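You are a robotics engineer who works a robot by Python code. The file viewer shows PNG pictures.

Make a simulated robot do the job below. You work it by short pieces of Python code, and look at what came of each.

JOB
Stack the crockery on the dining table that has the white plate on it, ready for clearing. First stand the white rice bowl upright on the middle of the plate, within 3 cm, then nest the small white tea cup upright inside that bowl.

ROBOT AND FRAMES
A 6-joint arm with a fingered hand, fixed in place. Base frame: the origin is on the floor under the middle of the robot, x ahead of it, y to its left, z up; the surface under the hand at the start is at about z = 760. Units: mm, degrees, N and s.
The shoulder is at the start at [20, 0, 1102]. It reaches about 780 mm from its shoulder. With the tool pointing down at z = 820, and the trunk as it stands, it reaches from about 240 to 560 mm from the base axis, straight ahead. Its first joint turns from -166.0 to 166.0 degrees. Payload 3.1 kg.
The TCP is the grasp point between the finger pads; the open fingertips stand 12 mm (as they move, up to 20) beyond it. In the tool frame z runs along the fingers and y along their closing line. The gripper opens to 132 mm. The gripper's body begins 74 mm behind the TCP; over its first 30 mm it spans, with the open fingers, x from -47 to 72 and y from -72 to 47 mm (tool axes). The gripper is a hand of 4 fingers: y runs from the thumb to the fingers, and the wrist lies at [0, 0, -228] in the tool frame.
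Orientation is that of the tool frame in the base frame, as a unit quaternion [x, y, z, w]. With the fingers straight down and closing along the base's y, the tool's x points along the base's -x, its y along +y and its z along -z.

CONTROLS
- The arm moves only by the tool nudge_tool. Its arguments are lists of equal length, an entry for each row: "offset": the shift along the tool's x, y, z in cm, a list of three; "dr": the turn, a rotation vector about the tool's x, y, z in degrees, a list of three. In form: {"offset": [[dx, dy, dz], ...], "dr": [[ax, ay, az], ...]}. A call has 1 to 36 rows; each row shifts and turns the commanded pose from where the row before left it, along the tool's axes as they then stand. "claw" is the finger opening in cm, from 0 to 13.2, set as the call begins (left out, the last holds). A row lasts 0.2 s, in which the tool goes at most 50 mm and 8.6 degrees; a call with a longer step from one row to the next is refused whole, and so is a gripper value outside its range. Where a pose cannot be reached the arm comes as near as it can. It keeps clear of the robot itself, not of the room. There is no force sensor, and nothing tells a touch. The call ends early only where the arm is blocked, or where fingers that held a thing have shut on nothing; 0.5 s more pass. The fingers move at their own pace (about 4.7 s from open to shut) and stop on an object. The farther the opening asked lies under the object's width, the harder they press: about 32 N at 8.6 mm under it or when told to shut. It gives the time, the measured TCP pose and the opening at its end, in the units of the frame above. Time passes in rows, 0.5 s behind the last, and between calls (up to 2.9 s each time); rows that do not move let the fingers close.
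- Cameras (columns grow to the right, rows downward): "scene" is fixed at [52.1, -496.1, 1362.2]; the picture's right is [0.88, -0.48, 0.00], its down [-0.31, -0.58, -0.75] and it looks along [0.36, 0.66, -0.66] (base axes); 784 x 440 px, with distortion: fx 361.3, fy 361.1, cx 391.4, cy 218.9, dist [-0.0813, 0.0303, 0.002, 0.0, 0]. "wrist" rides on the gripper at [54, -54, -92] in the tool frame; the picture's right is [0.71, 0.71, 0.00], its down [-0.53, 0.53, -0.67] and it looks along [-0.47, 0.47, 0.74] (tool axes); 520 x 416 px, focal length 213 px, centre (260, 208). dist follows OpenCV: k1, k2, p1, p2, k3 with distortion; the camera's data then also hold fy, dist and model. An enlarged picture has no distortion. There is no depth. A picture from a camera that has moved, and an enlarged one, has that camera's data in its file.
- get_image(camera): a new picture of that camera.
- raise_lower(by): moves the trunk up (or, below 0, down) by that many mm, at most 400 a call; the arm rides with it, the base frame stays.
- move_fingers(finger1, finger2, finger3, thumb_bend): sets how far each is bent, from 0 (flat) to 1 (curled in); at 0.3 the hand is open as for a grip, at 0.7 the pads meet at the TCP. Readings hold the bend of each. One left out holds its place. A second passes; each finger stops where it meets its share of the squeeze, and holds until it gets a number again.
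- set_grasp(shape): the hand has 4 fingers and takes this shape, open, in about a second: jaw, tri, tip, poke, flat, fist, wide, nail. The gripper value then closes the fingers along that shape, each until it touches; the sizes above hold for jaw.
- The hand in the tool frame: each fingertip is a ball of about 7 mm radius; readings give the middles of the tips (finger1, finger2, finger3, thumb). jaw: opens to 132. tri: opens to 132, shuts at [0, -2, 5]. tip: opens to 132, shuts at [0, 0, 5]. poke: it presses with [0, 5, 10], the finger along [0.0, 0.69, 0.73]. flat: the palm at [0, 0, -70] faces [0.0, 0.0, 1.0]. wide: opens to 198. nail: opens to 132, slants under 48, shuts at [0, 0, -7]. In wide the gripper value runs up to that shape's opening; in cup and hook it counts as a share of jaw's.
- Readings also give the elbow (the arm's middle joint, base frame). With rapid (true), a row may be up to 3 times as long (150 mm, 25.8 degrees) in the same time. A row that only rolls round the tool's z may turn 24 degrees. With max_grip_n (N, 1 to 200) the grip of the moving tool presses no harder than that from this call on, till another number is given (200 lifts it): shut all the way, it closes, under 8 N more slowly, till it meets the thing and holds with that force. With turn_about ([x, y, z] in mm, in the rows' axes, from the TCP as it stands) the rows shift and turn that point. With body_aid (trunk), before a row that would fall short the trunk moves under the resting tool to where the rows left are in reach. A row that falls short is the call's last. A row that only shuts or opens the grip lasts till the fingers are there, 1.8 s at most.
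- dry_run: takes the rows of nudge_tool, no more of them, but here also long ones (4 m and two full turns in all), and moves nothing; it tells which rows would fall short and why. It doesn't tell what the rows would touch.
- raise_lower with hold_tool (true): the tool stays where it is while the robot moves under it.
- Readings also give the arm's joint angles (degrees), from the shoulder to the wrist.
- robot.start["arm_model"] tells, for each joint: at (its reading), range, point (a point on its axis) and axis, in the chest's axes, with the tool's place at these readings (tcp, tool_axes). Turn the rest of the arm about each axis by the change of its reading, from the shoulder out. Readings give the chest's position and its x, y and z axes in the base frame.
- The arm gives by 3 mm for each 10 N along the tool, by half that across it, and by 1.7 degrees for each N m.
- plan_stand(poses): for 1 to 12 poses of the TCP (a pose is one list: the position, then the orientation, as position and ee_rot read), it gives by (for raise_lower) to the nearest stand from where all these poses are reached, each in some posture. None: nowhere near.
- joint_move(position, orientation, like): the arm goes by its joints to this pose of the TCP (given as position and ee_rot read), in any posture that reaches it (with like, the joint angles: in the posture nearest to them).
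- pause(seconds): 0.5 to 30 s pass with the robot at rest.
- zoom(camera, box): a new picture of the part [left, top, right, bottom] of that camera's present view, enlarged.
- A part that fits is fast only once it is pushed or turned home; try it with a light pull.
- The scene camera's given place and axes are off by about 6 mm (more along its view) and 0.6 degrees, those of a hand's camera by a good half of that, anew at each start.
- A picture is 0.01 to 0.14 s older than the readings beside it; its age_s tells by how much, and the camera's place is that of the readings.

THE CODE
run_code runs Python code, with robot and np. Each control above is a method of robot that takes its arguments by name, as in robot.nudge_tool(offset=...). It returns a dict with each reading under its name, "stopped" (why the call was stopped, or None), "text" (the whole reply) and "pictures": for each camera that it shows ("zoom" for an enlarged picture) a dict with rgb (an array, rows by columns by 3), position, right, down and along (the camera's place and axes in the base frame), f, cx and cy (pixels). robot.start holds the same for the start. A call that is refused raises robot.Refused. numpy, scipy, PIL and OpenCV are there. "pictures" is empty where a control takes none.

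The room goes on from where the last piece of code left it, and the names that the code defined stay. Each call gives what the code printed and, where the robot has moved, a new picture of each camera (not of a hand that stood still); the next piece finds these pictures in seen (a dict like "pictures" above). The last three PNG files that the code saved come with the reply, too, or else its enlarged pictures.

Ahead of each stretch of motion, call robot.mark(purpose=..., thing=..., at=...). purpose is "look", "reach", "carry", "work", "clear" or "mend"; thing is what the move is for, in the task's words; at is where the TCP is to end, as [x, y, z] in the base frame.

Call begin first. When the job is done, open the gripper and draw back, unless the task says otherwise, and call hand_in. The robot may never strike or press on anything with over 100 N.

Request:
begin()

```text
The code runs in /workdir/runs/start0.
clock: 0.0
position: [444.8, 115.8, 1065.5]
ee_rot: [-0.001, 1.0, -0.001, -0.001]
gripper_width: 131.8
shape: jaw
bend: [0.3, 0.3, 0.3, 0.3]
fingertips: [[71.7, 0.4, 5.3], [0.8, 71.7, 5.2], [-71.8, -0.4, 4.3], [0.1, -73.0, 4.5]]
joint angles: [-15.4, 30.3, 0.0, 72.6, 0.0, 77.1, -74.6]
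elbow: [183.4, 45.6, 1320.7]
trunk travel left (down, up): [-227.0, 159.0]
chest position: [2.7, 3.2, 1101.2]
chest axes: [[1.0, -0.0002, -0.0012], [0.0002, 1.0, -0.001], [0.0012, 0.001, 1.0]]
at 0 s; pictures: scene, wrist
```

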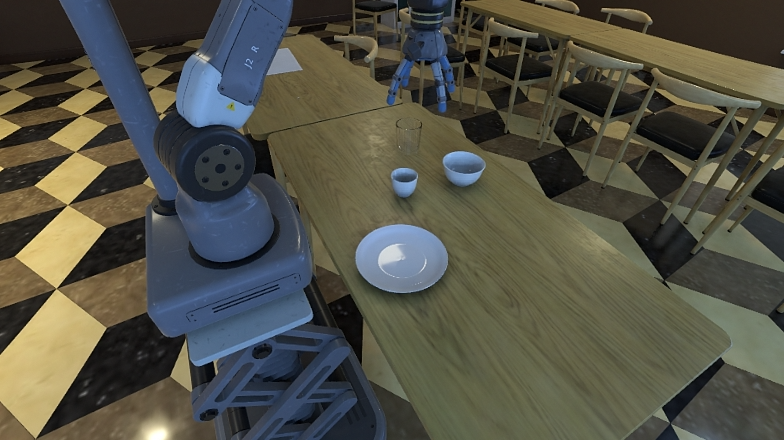

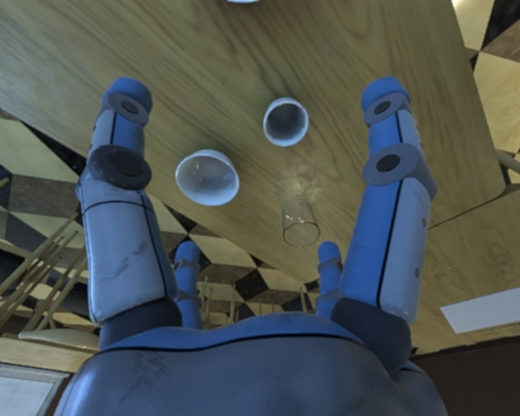

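```python
import json
s=robot.start
for k,v in s.items():
    if k!='pictures': print(k,v)
for c,p in s['pictures'].items():
    print(c,{k:v for k,v in p.items() if k!='rgb'})
z1=robot.zoom(camera='scene',box=[375,135,505,215])
z2=robot.zoom(camera='scene',box=[340,210,470,305])
z3=robot.zoom(camera='wrist',box=[165,85,325,215])
for z in (z1,z2,z3):
    print({k:(v if k!='rgb' else v.shape) for k,v in z['pictures']['zoom'].items()})
```

```text
stopped None
text clock: 0.0
position: [444.8, 115.8, 1065.5]
ee_rot: [-0.001, 1.0, -0.001, -0.001]
gripper_width: 131.8
shape: jaw
bend: [0.3, 0.3, 0.3, 0.3]
fingertips: [[71.7, 0.4, 5.3], [0.8, 71.7, 5.2], [-71.8, -0.4, 4.3], [0.1, -73.0, 4.5]]
joint angles: [-15.4, 30.3, 0.0, 72.6, 0.0, 77.1, -74.6]
elbow: [183.4, 45.6, 1320.7]
trunk travel left (down, up): [-227.0, 159.0]
chest position: [2.7, 3.2, 1101.2]
chest axes: [[1.0, -0.0002, -0.0012], [0.0002, 1.0, -0.001], [0.0012, 0.001, 1.0]]
clock 0.0
position [444.8, 115.8, 1065.5]
ee_rot [-0.001, 1.0, -0.001, -0.001]
gripper_width 131.8
shape jaw
bend [0.3, 0.3, 0.3, 0.3]
fingertips [[71.7, 0.4, 5.3], [0.8, 71.7, 5.2], [-71.8, -0.4, 4.3], [0.1, -73.0, 4.5]]
joint angles [-15.4, 30.3, 0.0, 72.6, 0.0, 77.1, -74.6]
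elbow [183.4, 45.6, 1320.7]
trunk travel left (down, up) [-227.0, 159.0]
chest position [2.7, 3.2, 1101.2]
chest axes [[1.0, -0.0002, -0.0012], [0.0002, 1.0, -0.001], [0.0012, 0.001, 1.0]]
arm_model {'at': [-15.39, 30.31, 0.0, 72.61, 0.0, 77.08, -74.6], 'range': [[-164.0, 164.0], [-84.0, 118.0], [0.0, 0.0], [2.0, 147.0], [-164.0, 164.0], [-115.0, 115.0], [-172.0, 172.0]], 'point': [[18.8, -1.0, -150.4], [18.6, -1.1, 0.7], [58.7, 9.8, 71.9], [180.0, 43.1, 221.1], [268.5, 67.5, 234.7], [441.3, 115.0, 193.9], [441.4, 115.1, 123.9]], 'axis': [[0.0012, 0.001, -1.0], [-0.2653, 0.9642, 0.0007], [0.0, 0.0, 0.0], [-0.2653, 0.9642, 0.0007], [0.94, 0.2588, -0.2222], [-0.2653, 0.9642, 0.0006], [0.0013, 0.001, -1.0]], 'slides': [False, False, False, False, False, False, False], 'tcp': [441.6, 115.3, -34.0], 'tool_axes': [[-1.0, 0.0002, -0.0013], [0.0002, 1.0, 0.001], [0.0013, 0.001, -1.0]]}
scene {'position': array([  52.1, -496.1, 1362.2]), 'right': array([ 0.8799, -0.4751,  0.    ]), 'down': array([-0.3149, -0.5831, -0.7489]), 'along': array([ 0.3558,  0.6589, -0.6627]), 'f': 361.3, 'cx': 391.4, 'cy': 218.9, 'fy': 361.1, 'dist': array([-0.0813,  0.0303,  0.002 ,  0.    ,  0.    ]), 'model': 'radial', 'age_s': 0.101}
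wrist {'position': array([ 389.7,   62.9, 1157. ]), 'right': array([-0.7067,  0.7075,  0.0015]), 'down': array([0.5278, 0.5258, 0.667 ]), 'along': array([ 0.4712,  0.4722, -0.745 ]), 'f': 213.0, 'cx': 260.0, 'cy': 208.0, 'age_s': 0.043}
{'position': array([  52.1, -496.1, 1362.2]), 'right': array([ 0.8799, -0.4751,  0.    ]), 'down': array([-0.3149, -0.5831, -0.7489]), 'along': array([ 0.3558,  0.6589, -0.6627]), 'f': 1972.9, 'cx': 122.6, 'cy': 464.8, 'age_s': 0.101, 'rgb': (443, 784, 3)}
{'position': array([  52.1, -496.1, 1362.2]), 'right': array([ 0.8799, -0.4751,  0.    ]), 'down': array([-0.3149, -0.5831, -0.7489]), 'along': array([ 0.3558,  0.6589, -0.6627]), 'f': 1675.2, 'cx': 328.1, 'cy': 41.5, 'age_s': 0.101, 'rgb': (443, 784, 3)}
{'position': array([ 389.7,   62.9, 1157. ]), 'right': array([-0.7067,  0.7075,  0.0015]), 'down': array([0.5278, 0.5258, 0.667 ]), 'along': array([ 0.4712,  0.4722, -0.745 ]), 'f': 681.5, 'cx': 308.0, 'cy': 393.6, 'age_s': 0.043, 'rgb': (416, 520, 3)}
at 0 s; pictures: 002_zoom.png, 003_zoom.png, 004_zoom.png
```

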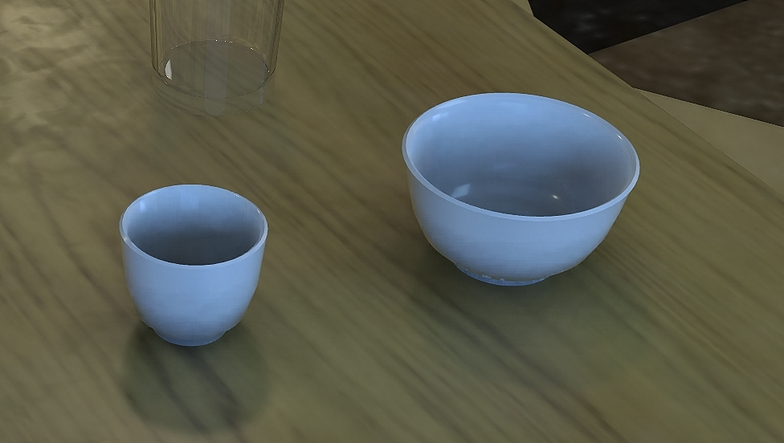

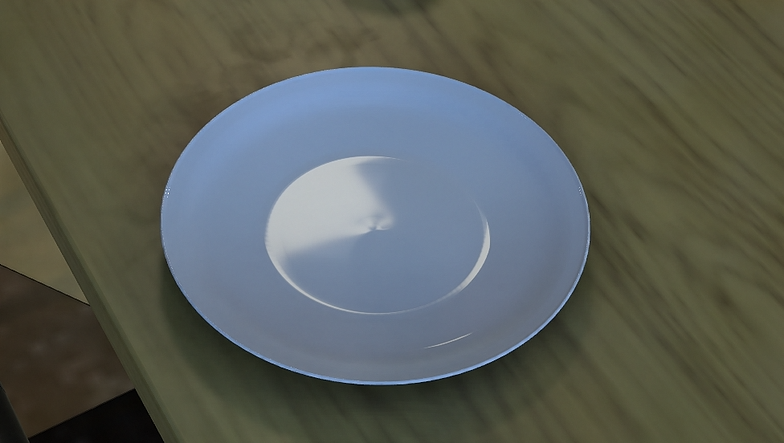

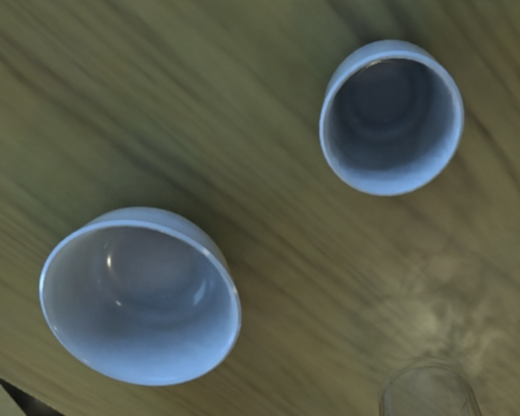

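```python
from scipy.optimize import least_squares
from PIL import Image, ImageDraw
import cv2
Z1=z1['pictures']['zoom'];Z2=z2['pictures']['zoom'];Z3=z3['pictures']['zoom']
def ray(c,u,v):
    d=np.array(c['along'])+np.array(c['right'])*(u-c['cx'])/c['f']+np.array(c['down'])*(v-c['cy'])/c.get('fy',c['f'])
    return d/np.linalg.norm(d)
def onz(c,u,v,z):
    d=ray(c,u,v);p=np.array(c['position']);return p+d*(z-p[2])/d[2]
def proj(c,P):
    P=np.atleast_2d(P)-np.array(c['position'])
    x=P@np.array(c['right']);y=P@np.array(c['down']);z=P@np.array(c['along'])
    return np.c_[c['cx']+c['f']*x/z,c['cy']+c.get('fy',c['f'])*y/z]
def circ(c,pts,z):
    Q=np.array([onz(c,u,v,z)[:2] for u,v in pts])
    A=np.c_[2*Q,np.ones(len(Q))];b=(Q**2).sum(1)
    x=np.linalg.lstsq(A,b,rcond=None)[0];r=np.sqrt(x[2]+x[0]**2+x[1]**2)
    return x[:2].round(1),round(r,1),round(np.std(np.linalg.norm(Q-x[:2],axis=1)),2)
bowl_s=[(402,148),(420,115),(455,98),(503,92),(560,101),(605,121),(632,146),(639,170),(625,197),(590,214),(540,221),(490,215),(440,196),(413,173)]
cup_s=[(120,225),(130,203),(155,189),(190,184),(225,189),(255,205),(268,228),(255,251),(225,263),(195,267),(160,263),(132,247)]
bowl_w=[(39,290),(50,255),(80,230),(125,220),(170,229),(210,255),(235,290),(241,320),(228,355),(195,379),(155,386),(110,376),(70,351),(47,320)]
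cup_w=[(319,125),(330,88),(355,63),(395,52),(430,60),(455,85),(464,117),(455,155),(425,185),(385,196),(350,186),(327,160)]
plate_s=[(161,220),(180,155),(240,98),(310,73),(375,67),(450,77),(520,110),(572,165),(590,230),(570,295),(510,352),(440,379),(375,385),(300,375),(230,340),(180,285)]
for z in range(790,850,10):
    print(z,'bowl',circ(Z1,bowl_s,z),circ(Z3,bowl_w,z),'cup',circ(Z1,cup_s,z),circ(Z3,cup_w,z))
for z in (760,770,780,790): print(z,circ(Z2,plate_s,z))
a=robot.zoom(camera='scene',box=[430,140,500,195])
b=robot.zoom(camera='scene',box=[375,158,435,205])
c=robot.zoom(camera='scene',box=[370,0,480,125])
```

```text
790 bowl (array([664. , 192.1]), np.float64(62.3), np.float64(0.63)) (array([647.1, 167.8]), np.float64(64.4), np.float64(0.43)) cup (array([478.3, 217.7]), np.float64(37.2), np.float64(0.49)) (array([455.5, 192.3]), np.float64(38.6), np.float64(0.36))
800 bowl (array([653.3, 180.1]), np.float64(61.2), np.float64(0.61)) (array([640.1, 164.9]), np.float64(62.6), np.float64(0.42)) cup (array([470.9, 205.2]), np.float64(36.5), np.float64(0.48)) (array([453.7, 188.8]), np.float64(37.5), np.float64(0.35))
810 bowl (array([642.6, 168.1]), np.float64(60.1), np.float64(0.6)) (array([633.1, 162.1]), np.float64(60.9), np.float64(0.41)) cup (array([463.4, 192.7]), np.float64(35.9), np.float64(0.47)) (array([451.9, 185.2]), np.float64(36.5), np.float64(0.34))
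820 bowl (array([631.9, 156.1]), np.float64(59.0), np.float64(0.59)) (array([626.1, 159.2]), np.float64(59.1), np.float64(0.4)) cup (array([456. , 180.2]), np.float64(35.2), np.float64(0.46)) (array([450.1, 181.7]), np.float64(35.4), np.float64(0.33))
830 bowl (array([621.2, 144. ]), np.float64(58.0), np.float64(0.58)) (array([619. , 156.3]), np.float64(57.4), np.float64(0.38)) cup (array([448.5, 167.8]), np.float64(34.6), np.float64(0.46)) (array([448.3, 178.2]), np.float64(34.4), np.float64(0.32))
840 bowl (array([610.5, 132. ]), np.float64(56.9), np.float64(0.57)) (array([612. , 153.5]), np.float64(55.6), np.float64(0.37)) cup (array([441.1, 155.3]), np.float64(33.9), np.float64(0.45)) (array([446.5, 174.7]), np.float64(33.3), np.float64(0.31))
760 (array([336.5, -17.3]), np.float64(104.1), np.float64(0.46))
770 (array([331.8, -25.3]), np.float64(102.4), np.float64(0.45))
780 (array([327.1, -33.2]), np.float64(100.7), np.float64(0.44))
790 (array([322.3, -41.2]), np.float64(99.0), np.float64(0.44))
at 0 s; pictures: 005_zoom.png, 006_zoom.png, 007_zoom.png
```

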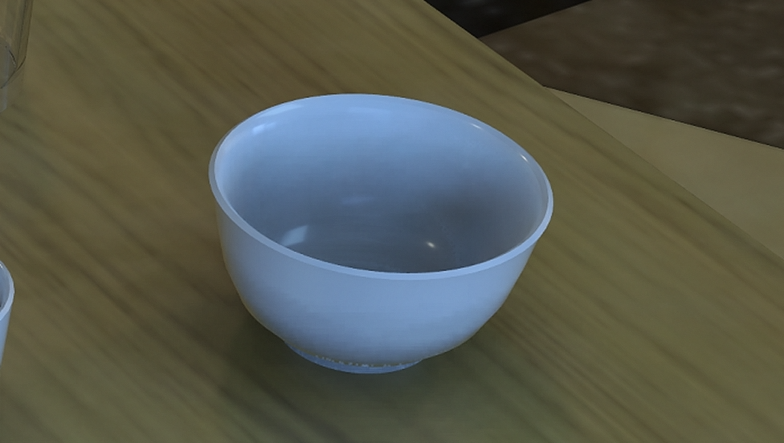

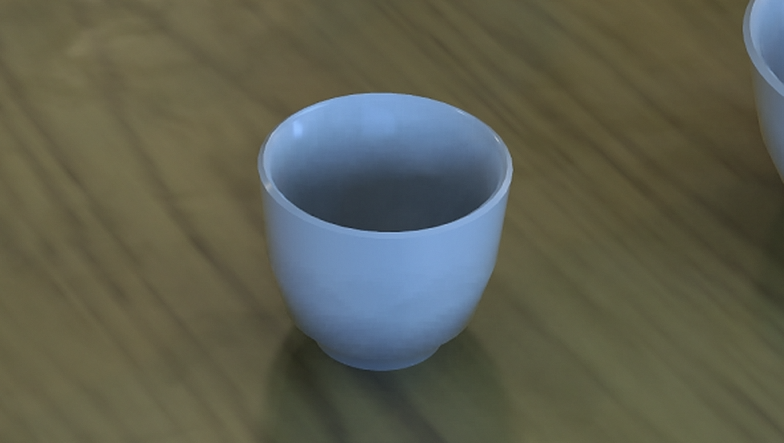

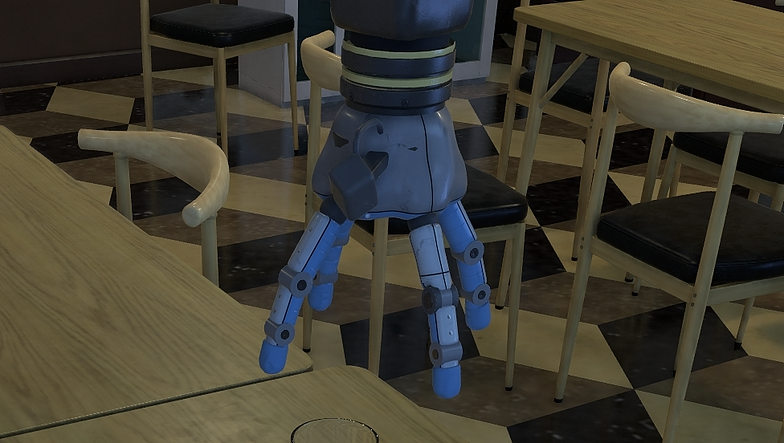

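```python
from scipy.spatial.transform import Rotation as Rot, Slerp
A=a['pictures']['zoom'];B=b['pictures']['zoom'];C=c['pictures']['zoom']
P0=np.array(s['position']);R0=Rot.from_quat(s['ee_rot'])
tips=P0+R0.apply(np.array(s['fingertips']))
print('tips scene',proj(C,tips).round(1))
print('tips wrist',proj(s['pictures']['wrist'],tips).round(1))
def onplane(c,u,v,p0,n):
    d=ray(c,u,v);p=np.array(c['position']);return p+d*((p0-p)@n)/(d@n)
# finger1 lies in plane y=P0y
for uv in [(272,360),(280,332),(294,283),(330,220)]:
    print('f1',R0.inv().apply(onplane(C,*uv,P0,np.array([0,1,0.]))-P0).round(1))
for uv in [(478,318),(477,292),(470,250),(448,207)]:
    print('f3',R0.inv().apply(onplane(C,*uv,P0,np.array([0,1,0.]))-P0).round(1))
# silhouette -> profile: for each z, min distance of silhouette rays from the axis
def prof(c,sil,cen,zs):
    sil=np.array(sil,float)
    d=np.vstack([np.linspace(sil[i],sil[i+1],10) for i in range(len(sil)-1)])
    return [(z,round(min(np.linalg.norm(onz(c,u,v,z)[:2]-cen) for u,v in d),1)) for z in zs]
cb=circ(Z1,bowl_s,821)[0]; cc=circ(Z1,cup_s,821)[0]
silb=[(209,170),(215,200),(218,230),(227,270),(245,305),(268,328),(285,342),(305,360),(335,371),(365,374),(400,370),(423,359),(455,347),(485,323),(512,290),(528,260),(537,241),(553,205)]
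print(prof(A,silb,cb,range(820,750,-5)))
silc=[(258,168),(263,200),(268,250),(277,290),(295,323),(317,342),(328,357),(350,367),(380,371),(410,366),(430,357),(441,345),(462,331),(482,297),(496,262),(505,215),(513,172)]
print(prof(B,silc,cc,range(820,750,-5)))
S=s['pictures']['scene']
def und(u,v):
    K=np.array([[S['f'],0,S['cx']],[0,S['fy'],S['cy']],[0,0,1]])
    return cv2.undistortPoints(np.array([[[u,v]]],float),K,S['dist'],P=K)[0,0]
for uv,z in [((268,138),760),((345,280),760),((430,437),760),((408,149),760),((409,124),860),((312,262),900),((298,203),900),((312,315),830)]:
    print(uv,onz(S,*und(*uv),z).round(0))
```

```text
tips scene [[261.1 369. ]
 [305.8 307.1]
 [461.5 323. ]
 [431.4 389.9]]
tips wrist [[377.4  99.9]
 [327.7 248.1]
 [188.3 249.8]
 [130.7  98. ]]
f1 [64.5  0.1  1.2]
f1 [ 59.2   0.1 -14.7]
f1 [ 50.2   0.  -41.6]
f1 [ 27.4  -0.1 -72.8]
f3 [-84.7  -0.2   3.6]
f3 [-81.6  -0.2 -13.5]
f3 [-72.7  -0.2 -40.5]
f3 [-53.3  -0.2 -68.2]
[(820, np.float64(58.1)), (815, np.float64(56.7)), (810, np.float64(55.7)), (805, np.float64(54.8)), (800, np.float64(53.8)), (795, np.float64(52.4)), (790, np.float64(50.8)), (785, np.float64(48.6)), (780, np.float64(46.0)), (775, np.float64(42.3)), (770, np.float64(37.6)), (765, np.float64(32.7)), (760, np.float64(28.1)), (755, np.float64(21.7))]
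[(820, np.float64(35.6)), (815, np.float64(34.9)), (810, np.float64(34.3)), (805, np.float64(33.9)), (800, np.float64(33.5)), (795, np.float64(33.1)), (790, np.float64(32.3)), (785, np.float64(31.0)), (780, np.float64(29.5)), (775, np.float64(27.5)), (770, np.float64(24.3)), (765, np.float64(20.5)), (760, np.float64(16.3)), (755, np.float64(10.2))]
(268, 138) [202. 674. 760.]
(345, 280) [196. -22. 760.]
(430, 437) [ 190. -364.  760.]
(408, 149) [585. 378. 760.]
(409, 124) [574. 358. 860.]
(312, 262) [128. -70. 900.]
(298, 203) [156.  97. 900.]
(312, 315) [  99. -121.  830.]
at 0 s; pictures: none, as the robot has not moved
```

```python
d1=robot.zoom(camera='scene',box=[380,70,465,118])['pictures']['zoom']
d2=robot.zoom(camera='wrist',box=[80,60,430,290])['pictures']['zoom']
print(proj(d1,tips).round(1),d1['f']);print(proj(d2,tips).round(1),d2['f'])
AM=s['arm_model']
def fk(q,chest):
    R=np.eye(3);t=np.zeros(3)
    for i in range(7):
        if i==2: continue
        Ri=Rot.from_rotvec(np.array(AM['axis'][i])*np.radians(q[i]-AM['at'][i])).as_matrix();p=np.array(AM['point'][i])
        t=t+R@(p-Ri@p);R=R@Ri
    Rc=np.array(s['chest axes']).T
    return np.array(chest)+Rc@(R@np.array(AM['tcp'])+t),Rc@R@np.array(AM['tool_axes']).T
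def ik(P,R,q0,chest):
    def f(q):
        p,r=fk(q,chest);return np.r_[p-P,200*Rot.from_matrix(r.T@R.as_matrix()).as_rotvec(),1e-3*(q-q0)]
    o=least_squares(f,np.array(q0,float));return o.x,np.abs(o.fun[:6]).max()
Rd=Rot.from_quat([0,1,0,0])
def ori(az,tilt,roll):
    return Rot.from_euler('z',az,degrees=True)*Rot.from_euler('y',-tilt,degrees=True)*Rot.from_euler('z',roll,degrees=True)*Rd
q0=np.array(s['joint angles']);ch=np.array(s['chest position'])
print(fk(q0,ch))
for dz in (0,-80,-120,-150):
  for tilt in (21,22,23,24):
    R=ori(14.5,tilt,-45)
    q,e=ik(np.array([622,157,800.]),R,q0,ch+[0,0,dz])
    q2,e2=ik(np.array([317,-28,806.]),ori(-6,tilt,-45),q,ch+[0,0,dz])
    print(dz,tilt,q.round(0),round(e,1),q2.round(0),round(e2,1))
print(ori(14.5,22,-45).apply([54,-54,-92]))
```

```text
[[ 74.2 310.5]
 [192.2 147. ]
 [603.3 189.1]
 [523.8 365.8]] 3196.2
[[441.7  96.5]
 [368.  316.6]
 [160.8 319.1]
 [ 75.4  93.6]] 316.4
(array([ 444.23416759,  118.44384876, 1066.67863136]), array([[-1.00000157e+00,  2.26701557e-04,  1.00200035e-04],
       [ 2.24201536e-04,  1.00000101e+00, -2.42586195e-07],
       [-1.00200033e-04, -2.40036007e-07, -1.00000256e+00]]))
0 21 [-14.  86.  -0.  26.   0.  46. -45.] 0.0 [  6.  40.  -0. 144.   0. -25. -45.] 0.0
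0 22 [-14.  84.   0.  32.   0.  42. -45.] 0.0 [  6.  40.   0. 145.   0. -27. -45.] 0.0
0 23 [-14.  82.  -0.  36.   0.  39. -45.] 0.0 [  6.  41.  -0. 146.   0. -29. -45.] 0.0
0 24 [-14.  81.   0.  39.   0.  36. -45.] 0.0 [  6.  41.  -0. 146.   0. -31. -45.] 0.0
-80 21 [-14.  73.  -0.  36.   0.  50. -45.] 0.0 [  6.  18.  -0. 148.   1.  -7. -46.] 0.0
-80 22 [-14.  71.  -0.  40.   0.  47. -45.] 0.0 [  6.  18.  -0. 149.   1.  -9. -45.] 0.0
-80 23 [-14.  70.   0.  43.   0.  44. -45.] 0.0 [  6.  18.   0. 150.   1. -11. -45.] 0.0
-80 24 [-14.  69.  -0.  46.   0.  41. -45.] 0.0 [  6.  18.  -0. 150.   1. -13. -45.] 0.0
-120 21 [-14.  69.  -0.  36.   0.  54. -45.] 0.0 [  6.   8.  -0. 147.  -1.   4. -43.] 0.0
-120 22 [-14.  67.  -0.  39.   0.  51. -45.] 0.0 [  6.   8.   0. 148.  -2.   2. -42.] 0.0
-120 23 [-14.  66.  -0.  43.   0.  48. -45.] 0.0 [  6.   7.  -0. 149. -10.   1. -35.] 0.0
-120 24 [-14.  64.   0.  46.   0.  46. -45.] 0.0 [  6.   7.  -0. 150.   6.  -1. -51.] 0.0
-150 21 [-14.  67.  -0.  32.   0.  59. -45.] 0.0 [  6.   1.  -0. 146.  -0.  12. -44.] 0.0
-150 22 [-14.  65.   0.  37.   0.  56. -45.] 0.0 [  6.   1.  -0. 146.  -1.  11. -44.] 0.0
-150 23 [-14.  64.   0.  41.   0.  53. -45.] 0.0 [  6.   0.   0. 147.  -1.   9. -44.] 0.0
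-150 24 [-14.  62.  -0.  44.   0.  50. -45.] 0.0 [  6.   0.  -0. 148.  -1.   8. -44.] 0.0
[-101.91743422  -26.35764064   56.69313347]
at 0 s; pictures: 008_zoom.png, 009_zoom.png
```

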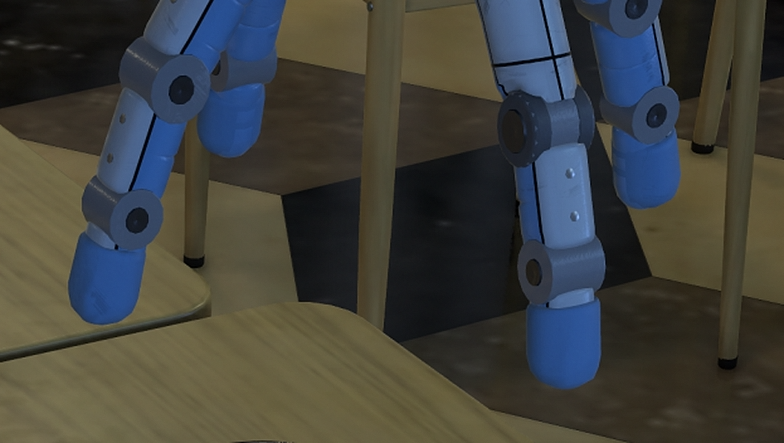

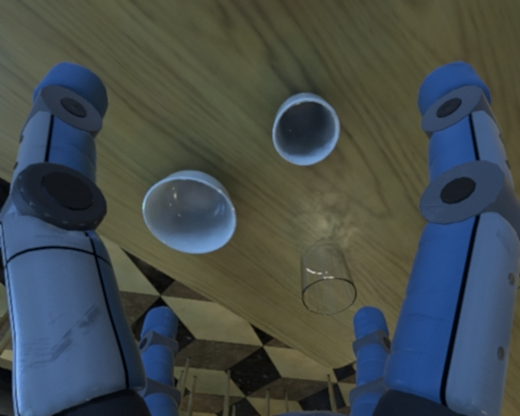

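```python
def adj(c,x,Rtool=None):
    c=dict(c); t=x[:3]; rv=np.radians(x[3:6])
    if Rtool is not None: t=Rtool.apply(t); rv=Rtool.apply(rv)
    R=Rot.from_rotvec(rv)
    c['position']=np.array(c['position'])+t
    for k in ('right','down','along'): c[k]=R.apply(np.array(c[k]))
    return c
def rimres(c,pts,o):
    return np.array([np.linalg.norm(onz(c,u,v,o[2])[:2]-o[:2])-o[3] for u,v in pts])
bowl_A=[(209,170),(218,143),(245,117),(290,100),(350,94),(420,102),(480,123),(525,152),(548,182),(553,205),(542,235),(510,259),(460,275),(400,280),(340,273),(285,255),(240,226),(216,197)]
cup_B=[(258,168),(268,137),(295,113),(335,98),(380,93),(430,99),(475,117),(503,143),(513,172),(503,200),(470,223),(430,235),(385,238),(340,233),(298,218),(268,193)]
tip_s=np.array([(103,290),(229,125),(647,176),(563,352)]);tip_w=np.array([(452,97),(369,322),(161,322),(72,98)])
obs=[('s',A,None,bowl_A,0),('s',B,None,cup_B,1),('s',Z2,None,plate_s,2),('w',Z3,R0,bowl_w,0),('w',Z3,R0,cup_w,1)]
tipobs=[('s',d1,None,tips,tip_s,5.),('w',d2,R0,tips,tip_w,5.)]
def bundle():
    def f(x):
        xs,xw=x[:6],x[6:12];O=x[12:].reshape(3,4)
        r=[xs[:3]/4.5,xs[3:]/0.45,xw[:3]/2.2,xw[3:]/0.25,[(O[2,2]-779)/5]]
        for k,c,Rt,pts,i in obs: r.append(rimres(adj(c,xs if k=='s' else xw,Rt),pts,O[i])/1.2)
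        for k,c,Rt,P,uv,sg in tipobs: r.append(((proj(adj(c,xs if k=='s' else xw,Rt),P)-uv)/sg).ravel())
        return np.concatenate(r)
    x0=np.r_[np.zeros(12),627,158,821,59,450,181,821,35,326,-32,779,100]
    o=least_squares(f,x0);sd=np.sqrt(np.diag(np.linalg.inv(o.jac.T@o.jac)))
    print('cams',o.x[:12].round(2));print(o.x[12:].reshape(3,4).round(1));print(sd[12:].reshape(3,4).round(1),o.cost)
    return o.x[:6],o.x[6:12],o.x[12:].reshape(3,4)
xs,xw,O=bundle()
print(prof(adj(A,xs),silb,O[0,:2],range(820,750,-5)))
print(prof(adj(B,xs),silc,O[1,:2],range(820,750,-5)))
for z in (756,758,760,762,764): print(z,circ(adj(A,xs),[(305,360),(320,366),(335,371),(365,374),(400,370),(412,365)],z),circ(adj(B,xs),[(328,357),(350,367),(380,371),(410,366),(430,357)],z))
D1=adj(d1,xs)
for uv in [(103,290),(138,219),(181,89)]:
    print('f1',R0.inv().apply(onplane(D1,*uv,P0-[0,8 if uv[0]>110 else 0,0],np.array([0,1,0.]))-P0).round(1))
for uv in [(647,176),(656,116),(636,6)]:
    print('f3',R0.inv().apply(onplane(D1,*uv,P0-[0,8 if uv[1]<170 else 0,0],np.array([0,1,0.]))-P0).round(1))
pin=[(265,238),(280,195),(320,166),(375,156),(484,212),(490,240),(475,278),(430,306),(375,314),(320,303),(280,274)]
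for z in (762,765,768,771): print(z,circ(adj(Z2,xs),pin,z),onz(adj(Z2,xs),376,229,z).round(1))
```

```text
cams [-2.09  4.13 -3.71 -0.41 -0.44  0.57 -0.56 -0.21  2.48  0.03  0.13 -0.04]
[[624.4 158.4 818.9  58.7]
 [450.1 182.  815.4  35.5]
 [323.1 -33.9 779.1  99.9]]
[[2.3 1.9 2.5 0.5]
 [1.3 1.7 2.2 0.3]
 [3.  4.6 5.  1. ]] 9.57636194261053
[(820, np.float64(58.2)), (815, np.float64(57.1)), (810, np.float64(55.8)), (805, np.float64(54.9)), (800, np.float64(53.9)), (795, np.float64(52.6)), (790, np.float64(51.1)), (785, np.float64(49.4)), (780, np.float64(46.8)), (775, np.float64(43.6)), (770, np.float64(39.2)), (765, np.float64(34.4)), (760, np.float64(29.7)), (755, np.float64(24.0))]
[(820, np.float64(36.2)), (815, np.float64(35.5)), (810, np.float64(34.9)), (805, np.float64(34.3)), (800, np.float64(33.8)), (795, np.float64(33.3)), (790, np.float64(32.9)), (785, np.float64(32.1)), (780, np.float64(30.9)), (775, np.float64(29.4)), (770, np.float64(27.5)), (765, np.float64(24.1)), (760, np.float64(20.5)), (755, np.float64(15.9))]
756 (array([626.3, 161.3]), np.float64(29.3), np.float64(0.14)) (array([450.8, 184.3]), np.float64(20.0), np.float64(0.1))
758 (array([624.4, 159.1]), np.float64(29.2), np.float64(0.14)) (array([449.4, 182. ]), np.float64(19.9), np.float64(0.1))
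760 (array([622.5, 156.9]), np.float64(29.1), np.float64(0.14)) (array([448.1, 179.8]), np.float64(19.8), np.float64(0.1))
762 (array([620.5, 154.8]), np.float64(29.0), np.float64(0.14)) (array([446.8, 177.5]), np.float64(19.8), np.float64(0.1))
764 (array([618.6, 152.6]), np.float64(28.9), np.float64(0.14)) (array([445.4, 175.3]), np.float64(19.7), np.float64(0.1))
f1 [73.   0.2  5. ]
f1 [ 68.9  -7.9 -13.3]
f1 [ 59.   -8.  -39.8]
f3 [-73.8  -0.1   4.8]
f3 [-68.   -8.2 -13.1]
f3 [-58.5  -8.2 -39.5]
762 (array([325.7, -32.7]), np.float64(52.0), np.float64(1.29)) [325.7 -31.  762. ]
765 (array([324.3, -35. ]), np.float64(51.7), np.float64(1.28)) [324.3 -33.3 765. ]
768 (array([323. , -37.4]), np.float64(51.4), np.float64(1.27)) [323.  -35.6 768. ]
771 (array([321.6, -39.7]), np.float64(51.2), np.float64(1.27)) [321.6 -38.  771. ]
at 0 s; pictures: none, as the robot has not moved
```

```python
def finger(b):
    a=np.radians(np.array([36,20.3,14])+(b-0.3)*np.array([-82,-132,-146]))
    L=[40.2,28.2,18.8];p=[np.array([35,-72.])]
    for l,x in zip(L,a): p.append(p[-1]+l*np.array([np.sin(x),np.cos(x)]))
    return np.array(p)
for bb in (0,0.1,0.2,0.3,0.5,0.7): print(bb,finger(bb)[-1].round(1))
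dirs=np.array([[1,0],[0,1],[-1,0],[0,-1.]])
def fpts(i,b,P,R):
    f=finger(b);f=np.vstack([np.linspace(f[k],f[k+1],15) for k in range(3)])
    return P+R.apply(np.c_[f[:,:1]*dirs[i],f[:,1]])
pb=np.array([(56,819),(58.5,819),(58.5,817),(57.1,815),(55.8,810),(54.9,805),(53.9,800),(52.6,795),(51.1,790),(49.4,785),(46.8,780),(43.6,775),(38,770),(29,765),(29,758)])
pbd=np.vstack([np.linspace(pb[i],pb[i+1],10) for i in range(len(pb)-1)])
def dist(Q,cen,pf):
    r=np.linalg.norm(Q[:,:2]-cen,axis=1);D=np.hypot(r[:,None]-pf[:,0],Q[:,2:3]-pf[:,1])
    i,j=np.unravel_index(D.argmin(),D.shape);u=(Q[i,:2]-cen)/r[i]
    cp=np.r_[cen+u*pf[j,0],pf[j,1]];n=(cp-Q[i])/D[i,j]
    return D[i,j]-7,cp,n,i
cen=O[0,:2];az=np.degrees(np.arctan2(cen[1]-2,cen[0]-21));er=np.array([np.cos(np.radians(az)),np.sin(np.radians(az)),0])
print(az)
for tilt in (18,20):
 for d in (0,6,12):
  for z in (806,800,794):
    P=np.r_[cen,z]-d*er;R=ori(az,tilt,-45);out=[]
    for i in (0,1):
        for bb in np.arange(0.1,0.7,0.003):
            Q=fpts(i,bb,P,R);g,cp,n,k=dist(Q,cen,pbd)
            if g<0:break
        out.append(f"b{bb:.2f} cr{(cp-np.r_[cen,0])@er:.0f} cz{cp[2]:.0f} nel{np.degrees(np.arcsin(n[2])):.0f} k{k} tipz{Q[-1,2]:.0f} tipgap{dist(Q[-1:],cen,pbd)[0]:.1f}")
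    q,e=ik(P,R,q0,ch);q1,e1=ik(P,R,q0,ch+[0,0,-80])
    print(tilt,d,z,out,'elb',q[3].round(),round(e,1),q1[3].round(),round(e1,1))
```

```text
0 [110.3 -28.1]
0.1 [100.2 -14.4]
0.2 [87.6 -3.2]
0.3 [73.   5.2]
0.5 [40.6 12.1]
0.7 [8.9 5.4]
14.533933286345647
18 0 806 ['b0.33 cr-44 cz818 nel-0 k21 tipz784 tipgap8.4', 'b0.33 cr40 cz819 nel-20 k38 tipz814 tipgap3.0'] elb 14.0 4.3 14.0 1.5
18 0 800 ['b0.32 cr-45 cz818 nel-0 k18 tipz779 tipgap11.3', 'b0.32 cr39 cz819 nel-21 k34 tipz809 tipgap6.9'] elb 14.0 4.7 14.0 1.6
18 0 794 ['b0.30 cr-46 cz819 nel-19 k13 tipz773 tipgap16.7', 'b0.29 cr38 cz819 nel-41 k28 tipz806 tipgap11.1'] elb 14.0 5.2 14.0 1.6
18 6 806 ['b0.39 cr-46 cz817 nel1 k21 tipz784 tipgap3.6', 'b0.31 cr37 cz819 nel-28 k39 tipz816 tipgap1.8'] elb 14.0 1.5 25.0 0.0
18 6 800 ['b0.39 cr-47 cz817 nel0 k18 tipz778 tipgap5.0', 'b0.29 cr36 cz819 nel-31 k35 tipz812 tipgap5.3'] elb 14.0 1.9 25.0 0.0
18 6 794 ['b0.39 cr-48 cz819 nel-6 k13 tipz772 tipgap7.9', 'b0.27 cr35 cz819 nel-36 k31 tipz809 tipgap9.7'] elb 14.0 2.4 25.0 0.0
18 12 806 ['b0.44 cr-38 cz786 nel18 k44 tipz784 tipgap-0.4', 'b0.29 cr34 cz819 nel-25 k41 tipz818 tipgap0.9'] elb 26.0 0.0 34.0 0.0
18 12 800 ['b0.45 cr-38 cz785 nel27 k41 tipz778 tipgap0.3', 'b0.27 cr33 cz819 nel-29 k37 tipz815 tipgap3.9'] elb 24.0 0.0 34.0 0.0
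18 12 794 ['b0.47 cr-39 cz785 nel24 k36 tipz773 tipgap0.6', 'b0.24 cr32 cz819 nel-34 k33 tipz811 tipgap7.6'] elb 21.0 0.0 34.0 0.0
20 0 806 ['b0.33 cr-45 cz819 nel0 k20 tipz783 tipgap8.0', 'b0.33 cr40 cz819 nel-21 k39 tipz815 tipgap2.0'] elb 14.0 1.0 28.0 0.0
20 0 800 ['b0.33 cr-45 cz819 nel1 k17 tipz777 tipgap10.6', 'b0.32 cr39 cz819 nel-23 k35 tipz811 tipgap5.8'] elb 14.0 1.4 28.0 0.0
20 0 794 ['b0.30 cr-47 cz819 nel-26 k12 tipz771 tipgap16.6', 'b0.30 cr38 cz819 nel-27 k31 tipz807 tipgap10.0'] elb 14.0 1.9 28.0 0.0
20 6 806 ['b0.39 cr-46 cz817 nel11 k21 tipz782 tipgap3.0', 'b0.31 cr37 cz819 nel-30 k40 tipz818 tipgap1.1'] elb 28.0 0.0 36.0 0.0
20 6 800 ['b0.40 cr-47 cz817 nel13 k18 tipz776 tipgap3.7', 'b0.29 cr36 cz819 nel-33 k36 tipz814 tipgap4.1'] elb 26.0 0.0 36.0 0.0
20 6 794 ['b0.40 cr-49 cz819 nel-14 k12 tipz770 tipgap7.2', 'b0.27 cr35 cz819 nel-27 k33 tipz810 tipgap8.3'] elb 24.0 0.0 36.0 0.0
20 12 806 ['b0.43 cr-37 cz785 nel18 k44 tipz783 tipgap-0.1', 'b0.29 cr34 cz819 nel-28 k42 tipz820 tipgap0.3'] elb 36.0 0.0 42.0 0.0
20 12 800 ['b0.45 cr-38 cz785 nel25 k40 tipz777 tipgap0.2', 'b0.27 cr33 cz819 nel-32 k38 tipz816 tipgap3.0'] elb 35.0 0.0 42.0 0.0
20 12 794 ['b0.47 cr-39 cz785 nel23 k35 tipz772 tipgap0.7', 'b0.25 cr32 cz819 nel-37 k34 tipz812 tipgap6.4'] elb 34.0 0.0 42.0 0.0
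at 0 s; pictures: none, as the robot has not moved
```

```python
from scipy.interpolate import CubicSpline
cur=s
def pose(r): return np.array(r['position'],float),Rot.from_quat(r['ee_rot'])
def rows(Ps,Rs):
    off=[];dr=[]
    for i in range(1,len(Ps)):
        off.append((Rs[i-1].inv().apply(Ps[i]-Ps[i-1])/10).tolist())
        dr.append(np.degrees((Rs[i-1].inv()*Rs[i]).as_rotvec()).tolist())
    return dict(offset=off,dr=dr)
def bez(ctrl,t):
    c=[np.array(x,float) for x in ctrl]
    while len(c)>1: c=[(1-t)*c[i]+t*c[i+1] for i in range(len(c)-1)]
    return c[0]
def path(ctrl,Ra,Rb,vmax=35,wmax=6.5,nmin=3,rspan=(0,1)):
    sl=Slerp([0,1],Rot.concatenate([Ra,Rb]))
    for n in range(nmin,37):
        u=np.linspace(0,1,n+1);t=0.35*u+0.65*(3*u**2-2*u**3)
        Ps=[bez(ctrl,x) for x in t];Rs=[sl(float(np.clip((x-rspan[0])/(rspan[1]-rspan[0]),0,1))) for x in t]
        r=rows(Ps,Rs)
        if np.linalg.norm(r['offset'],axis=1).max()*10<=vmax and np.linalg.norm(r['dr'],axis=1).max()<=wmax: break
    return r,Ps,Rs
Rg=ori(az,21,-45);Pg=np.r_[cen,805]-1*er
Ppre=Pg-65*Rg.apply([0,0,1])
Pc,Rc=pose(cur)
r1,Ps,Rs=path([Pc,Ppre-90*Rg.apply([0,0,1]),Ppre],Rc,Rg)
r2,_,_=path([Ppre,Pg],Rg,Rg,vmax=15)
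dr_=robot.dry_run(offset=r1['offset']+r2['offset'],dr=r1['dr']+r2['dr'])
print(len(r1['dr']),dr_['text'])
```

```text
11 every row is in reach
fingertips at the last pose, as now bent (base frame): [[565.0, 197.0, 784.0], [657.0, 220.0, 820.0], [683.0, 122.0, 820.0], [590.0, 97.0, 783.0]]
at 0 s; pictures: scene, wrist
```

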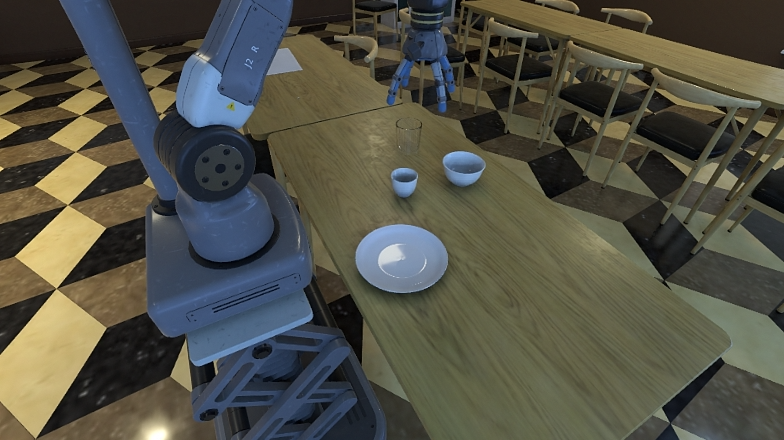

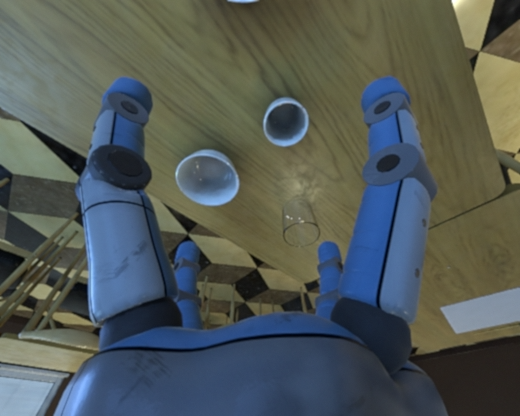

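```python
robot.mark(purpose='reach',thing='white rice bowl',at=Pg.round(1).tolist())
cur=robot.set_grasp(shape='wide')
cur=robot.nudge_tool(**r1,claw=16.0)
print(cur['text']);print(Ppre,Rg.as_quat())
w1=robot.zoom(camera='wrist',box=[130,70,390,278])['pictures']['zoom']
s1=robot.zoom(camera='scene',box=[410,115,520,195])['pictures']['zoom']
```

```text
clock: 4.2
position: [598.8, 152.8, 867.0]
ee_rot: [0.26, 0.948, 0.09, 0.158]
gripper_width: 157.9
shape: wide
bend: [0.17, 0.17, 0.17, 0.09]
fingertips: [[85.7, 0.3, -3.1], [0.5, 85.5, -3.8], [-85.4, -0.3, -2.6], [0.2, -87.3, -3.8]]
joint angles: [-14.8, 65.4, 0.0, 54.3, -0.2, 39.2, -44.4]
elbow: [275.2, 68.0, 1188.6]
joints allow a turn about the tool's z of: [210.0, -120.0]
trunk travel left (down, up): [-227.0, 159.0]
chest position: [3.0, 3.2, 1101.2]
chest axes: [[1.0, 0.0, -0.0015], [0.0, 1.0, -0.0011], [0.0015, 0.0011, 1.0]]
[600.87854254 152.33324548 865.68272772] [0.25834581 0.94870841 0.09047512 0.15818988]
at 4 s; pictures: scene, wrist, 014_zoom.png, 015_zoom.png
```

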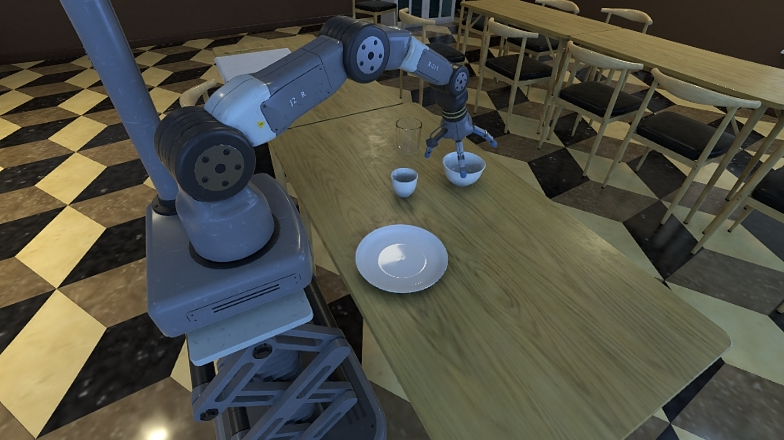

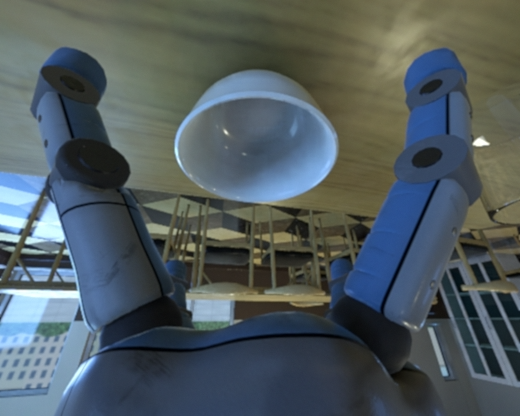

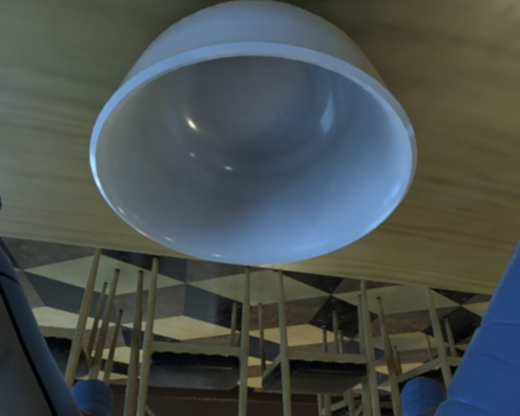

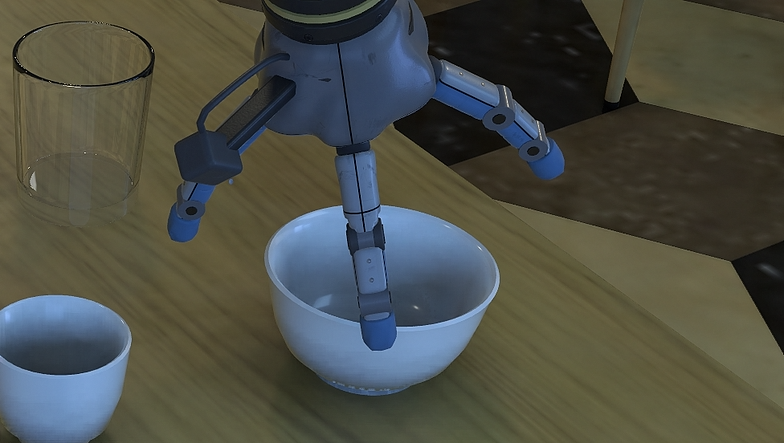

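```python
P1,R1=pose(cur);tips1=P1+R1.apply(np.array(cur['fingertips']))
print(proj(adj(s1,xs),tips1).round(1))
bowl_w1=[(89,155),(97,120),(125,85),(170,58),(215,46),(255,42),(300,47),(345,63),(385,90),(408,122),(417,158),(407,195),(375,229),(330,253),(290,263),(250,266),(205,260),(160,245),(120,217),(97,186)]
obs.append(('w',w1,R1,bowl_w1,0))
tipobs.append(('s',s1,None,tips1[[0,2,3]],np.array([(181,227),(549,164),(379,332)]),4.))
xs,xw,O=bundle()
print(rimres(adj(w1,xw,R1),bowl_w1,O[0]).round(1))
print(proj(adj(s1,xs),tips1).round(1))
print(fk(np.array(cur['joint angles']),cur['chest position'])[0])
```

```text
[[182.9 224. ]
 [342.6  71.8]
 [540.7 165.2]
 [374.5 332. ]]
cams [ 0.23  6.62 -5.15 -0.37 -0.38  0.59 -0.05  0.08  2.2   0.22  0.25  0.1 ]
[[620.8 155.8 822.1  58.1]
 [448.6 180.1 818.1  35.3]
 [323.9 -31.9 779.1  99.7]]
[[1.  0.8 0.9 0.3]
 [1.  1.2 1.5 0.3]
 [2.6 4.3 5.  0.9]] 13.707707946813764
[ 0.2  0.  -0.1  0.1  0.1  0.4  0.4 -0.  -0.2 -0.5 -0.3 -0.  -0.5 -0.2
  0.1  0.7  0.   0.1 -0.3 -0. ]
[[183.9 225.1]
 [344.1  72.2]
 [543.1 165.8]
 [376.3 333.4]]
[599.28563975 154.01798985 868.40378468]
at 4 s; pictures: none, as the robot has not moved
```

```python
cen=O[0,:2].copy()
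Rg=ori(az,20,-45);Pg=np.r_[cen,807.5]-0.5*er
r2,_,_=path([P1,Pg],R1,Rg,vmax=18)
robot.mark(purpose='reach',thing='white rice bowl',at=Pg.round(1).tolist())
cur=robot.nudge_tool(**r2,claw=15.0)
print(cur['text'],Pg)
if cur['stopped'] is None and np.linalg.norm(pose(cur)[0]-Pg)<3.5:
    wb=cur['pictures']['wrist']
    cur=robot.nudge_tool(offset=[[0,0,0]],dr=[[0,0,0]],claw=9.5,max_grip_n=18)
    print(cur['text'])
s2=robot.zoom(camera='scene',box=[420,130,510,195])['pictures']['zoom']
```

```text
clock: 5.5
position: [621.1, 156.3, 806.5]
ee_rot: [0.261, 0.949, 0.089, 0.152]
gripper_width: 148.9
shape: wide
bend: [0.21, 0.22, 0.21, 0.18]
fingertips: [[82.4, 0.2, 0.2], [0.4, 81.2, 0.1], [-81.8, 0.6, -0.3], [0.3, -82.1, -1.0]]
joint angles: [-14.5, 85.4, 0.0, 26.2, 0.3, 48.1, -45.0]
elbow: [286.5, 68.0, 1092.0]
joints allow a turn about the tool's z of: [210.0, -120.0]
trunk travel left (down, up): [-227.0, 159.0]
chest position: [3.2, 3.3, 1101.2]
chest axes: [[1.0, 0.0, -0.0017], [0.0, 1.0, -0.0012], [0.0017, 0.0012, 1.0]] [620.30528623 155.65310984 807.5       ]
Traceback (most recent call last):
  File "code10", line 9, in <module>
    wb=cur['pictures']['wrist']
       ~~~~~~~~~~~~~~~^^^^^^^^^
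KeyError: 'wrist'
at 6 s; pictures: scene, wrist
```

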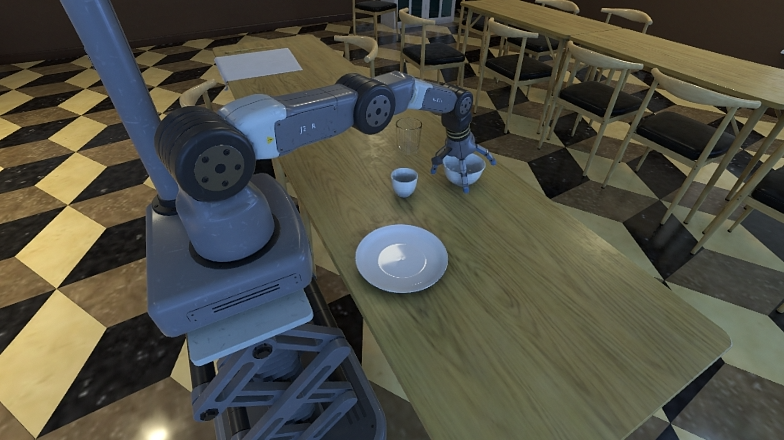

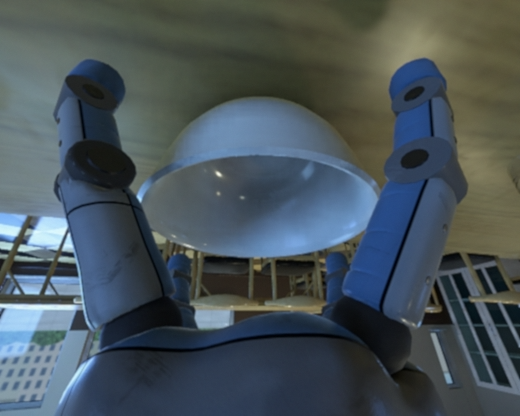

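```python
wb=seen['wrist'];Pb,Rb=pose(cur)
robot.mark(purpose='reach',thing='white rice bowl',at=Pg.round(1).tolist())
cur=robot.nudge_tool(offset=[[0,0,0]],dr=[[0,0,0]],claw=0,max_grip_n=18)
print(cur['text'])
s2=robot.zoom(camera='scene',box=[420,135,510,200])['pictures']['zoom']
```

```text
clock: 8.4
position: [621.1, 156.4, 806.5]
ee_rot: [0.261, 0.949, 0.09, 0.151]
gripper_width: 111.4
shape: wide
bend: [0.4, 0.37, 0.36, 0.35]
fingertips: [[55.8, -0.4, 5.7], [0.2, 61.3, 5.9], [-62.5, -0.5, 5.9], [0.2, -56.6, 7.2]]
joint angles: [-14.4, 85.3, 0.0, 26.4, 0.5, 47.9, -45.1]
elbow: [286.5, 68.0, 1092.0]
joints allow a turn about the tool's z of: [210.0, -120.0]
trunk travel left (down, up): [-227.0, 159.0]
chest position: [3.2, 3.3, 1101.2]
chest axes: [[1.0, 0.0, -0.0017], [0.0, 1.0, -0.0012], [0.0017, 0.0012, 1.0]]
at 8 s; pictures: scene, wrist, 020_zoom.png
```

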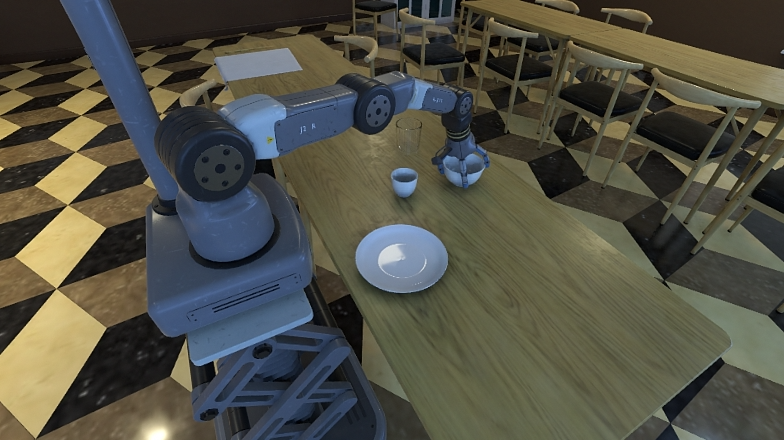

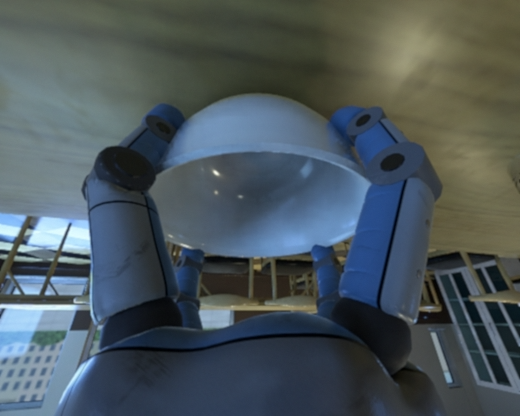

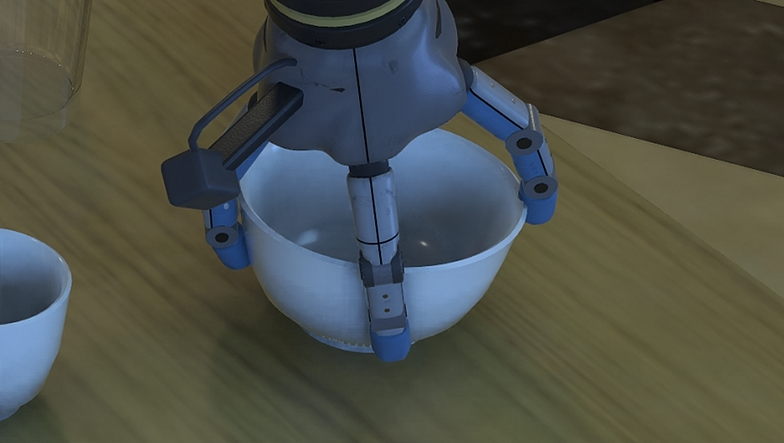

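```python
Pc,Rc=pose(cur);wg=seen['wrist']
Pl=Pc+[0,0,45]-6*er
plate=np.array([324.5,-32.5])
Pa=np.r_[plate,860]
for azp in (-45,-60):
    Rp=ori(azp,20,-45)
    r4,Ps,Rs=path([Pl,Pl+[-20,-15,70],Pa+[30,10,70],Pa],Rg,Rp)
    q=np.array(cur['joint angles']);print(azp,len(Ps))
    for P,R in list(zip(Ps,Rs))[::2]+[(np.r_[plate,812],Rp)]:
        q,e=ik(P,R,q,ch);print(P.round(0),q.round(0),round(e,1))
r3,_,_=path([Pc,Pc+[0,0,25],Pl],Rc,Rc,vmax=15)
robot.mark(purpose='carry',thing='white rice bowl',at=[*plate,813])
cur=robot.nudge_tool(**r3)
print(cur['text'])
s2=robot.zoom(camera='scene',box=[420,125,510,195])['pictures']['zoom']
```

```text
-45 19
[615. 155. 852.] [-14.  75.  -0.  39.   0.  47. -45.] 0.0
[609. 151. 864.] [-15.  70.  -0.  45.  -2.  45. -40.] 0.0
[591. 138. 880.] [-15.  62.   0.  59.  -5.  40. -32.] 0.0
[554. 113. 896.] [-14.  51.   0.  77. -10.  34. -21.] 0.0
[503.  78. 906.] [-13.  40.   0.  96. -18.  27.  -7.] 0.0
[444.  40. 908.] [-10.  31.   0. 113. -29.  21.  11.] 0.0
[392.   6. 901.] [ -8.  25.   0. 127. -45.  17.  32.] 0.0
[353. -17. 888.] [ -6.  23.   0. 135. -65.  14.  59.] 0.0
[332. -29. 872.] [ -5.  25.   0. 139. -83.  14.  82.] 0.0
[324. -32. 860.] [ -5.  27.   0. 140. -92.  15.  95.] 0.0
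[324. -32. 812.] [  -5.   39.    0.  138. -122.   18.  127.] 0.0
-60 19
[615. 155. 852.] [-14.  75.  -0.  39.   0.  47. -45.] 0.0
[609. 151. 864.] [-15.  70.  -0.  45.  -2.  45. -39.] 0.0
[591. 138. 880.] [-15.  62.   0.  58.  -7.  40. -28.] 0.0
[554. 113. 896.] [-15.  51.   0.  76. -13.  35. -14.] 0.0
[503.  78. 906.] [-14.  41.   0.  95. -21.  29.   3.] 0.0
[444.  40. 908.] [-12.  32.   0. 111. -32.  25.  23.] 0.0
[392.   6. 901.] [-10.  26.   0. 124. -44.  22.  43.] 0.0
[353. -17. 888.] [ -8.  25.   0. 132. -56.  20.  63.] 0.0
[332. -29. 872.] [ -7.  27.   0. 135. -65.  20.  80.] 0.0
[324. -32. 860.] [ -7.  29.   0. 136. -69.  20.  89.] 0.0
[324. -32. 812.] [ -7.  40.   0. 134. -95.  18. 116.] 0.0
clock: 9.7
position: [614.8, 154.4, 854.2]
ee_rot: [0.26, 0.95, 0.085, 0.151]
gripper_width: 111.4
shape: wide
bend: [0.4, 0.37, 0.36, 0.36]
fingertips: [[55.8, -0.4, 5.7], [0.2, 61.3, 5.9], [-62.5, -0.5, 5.9], [0.2, -56.6, 7.2]]
joint angles: [-14.7, 73.9, 0.0, 39.6, -0.3, 46.4, -44.6]
elbow: [282.8, 70.3, 1147.6]
joints allow a turn about the tool's z of: [210.0, -120.0]
trunk travel left (down, up): [-227.0, 159.0]
chest position: [1.3, 0.5, 1101.3]
chest axes: [[1.0, 0.0, -0.0018], [0.0, 1.0, -0.0012], [0.0018, 0.0012, 1.0]]
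at 10 s; pictures: scene, wrist, 023_zoom.png
```

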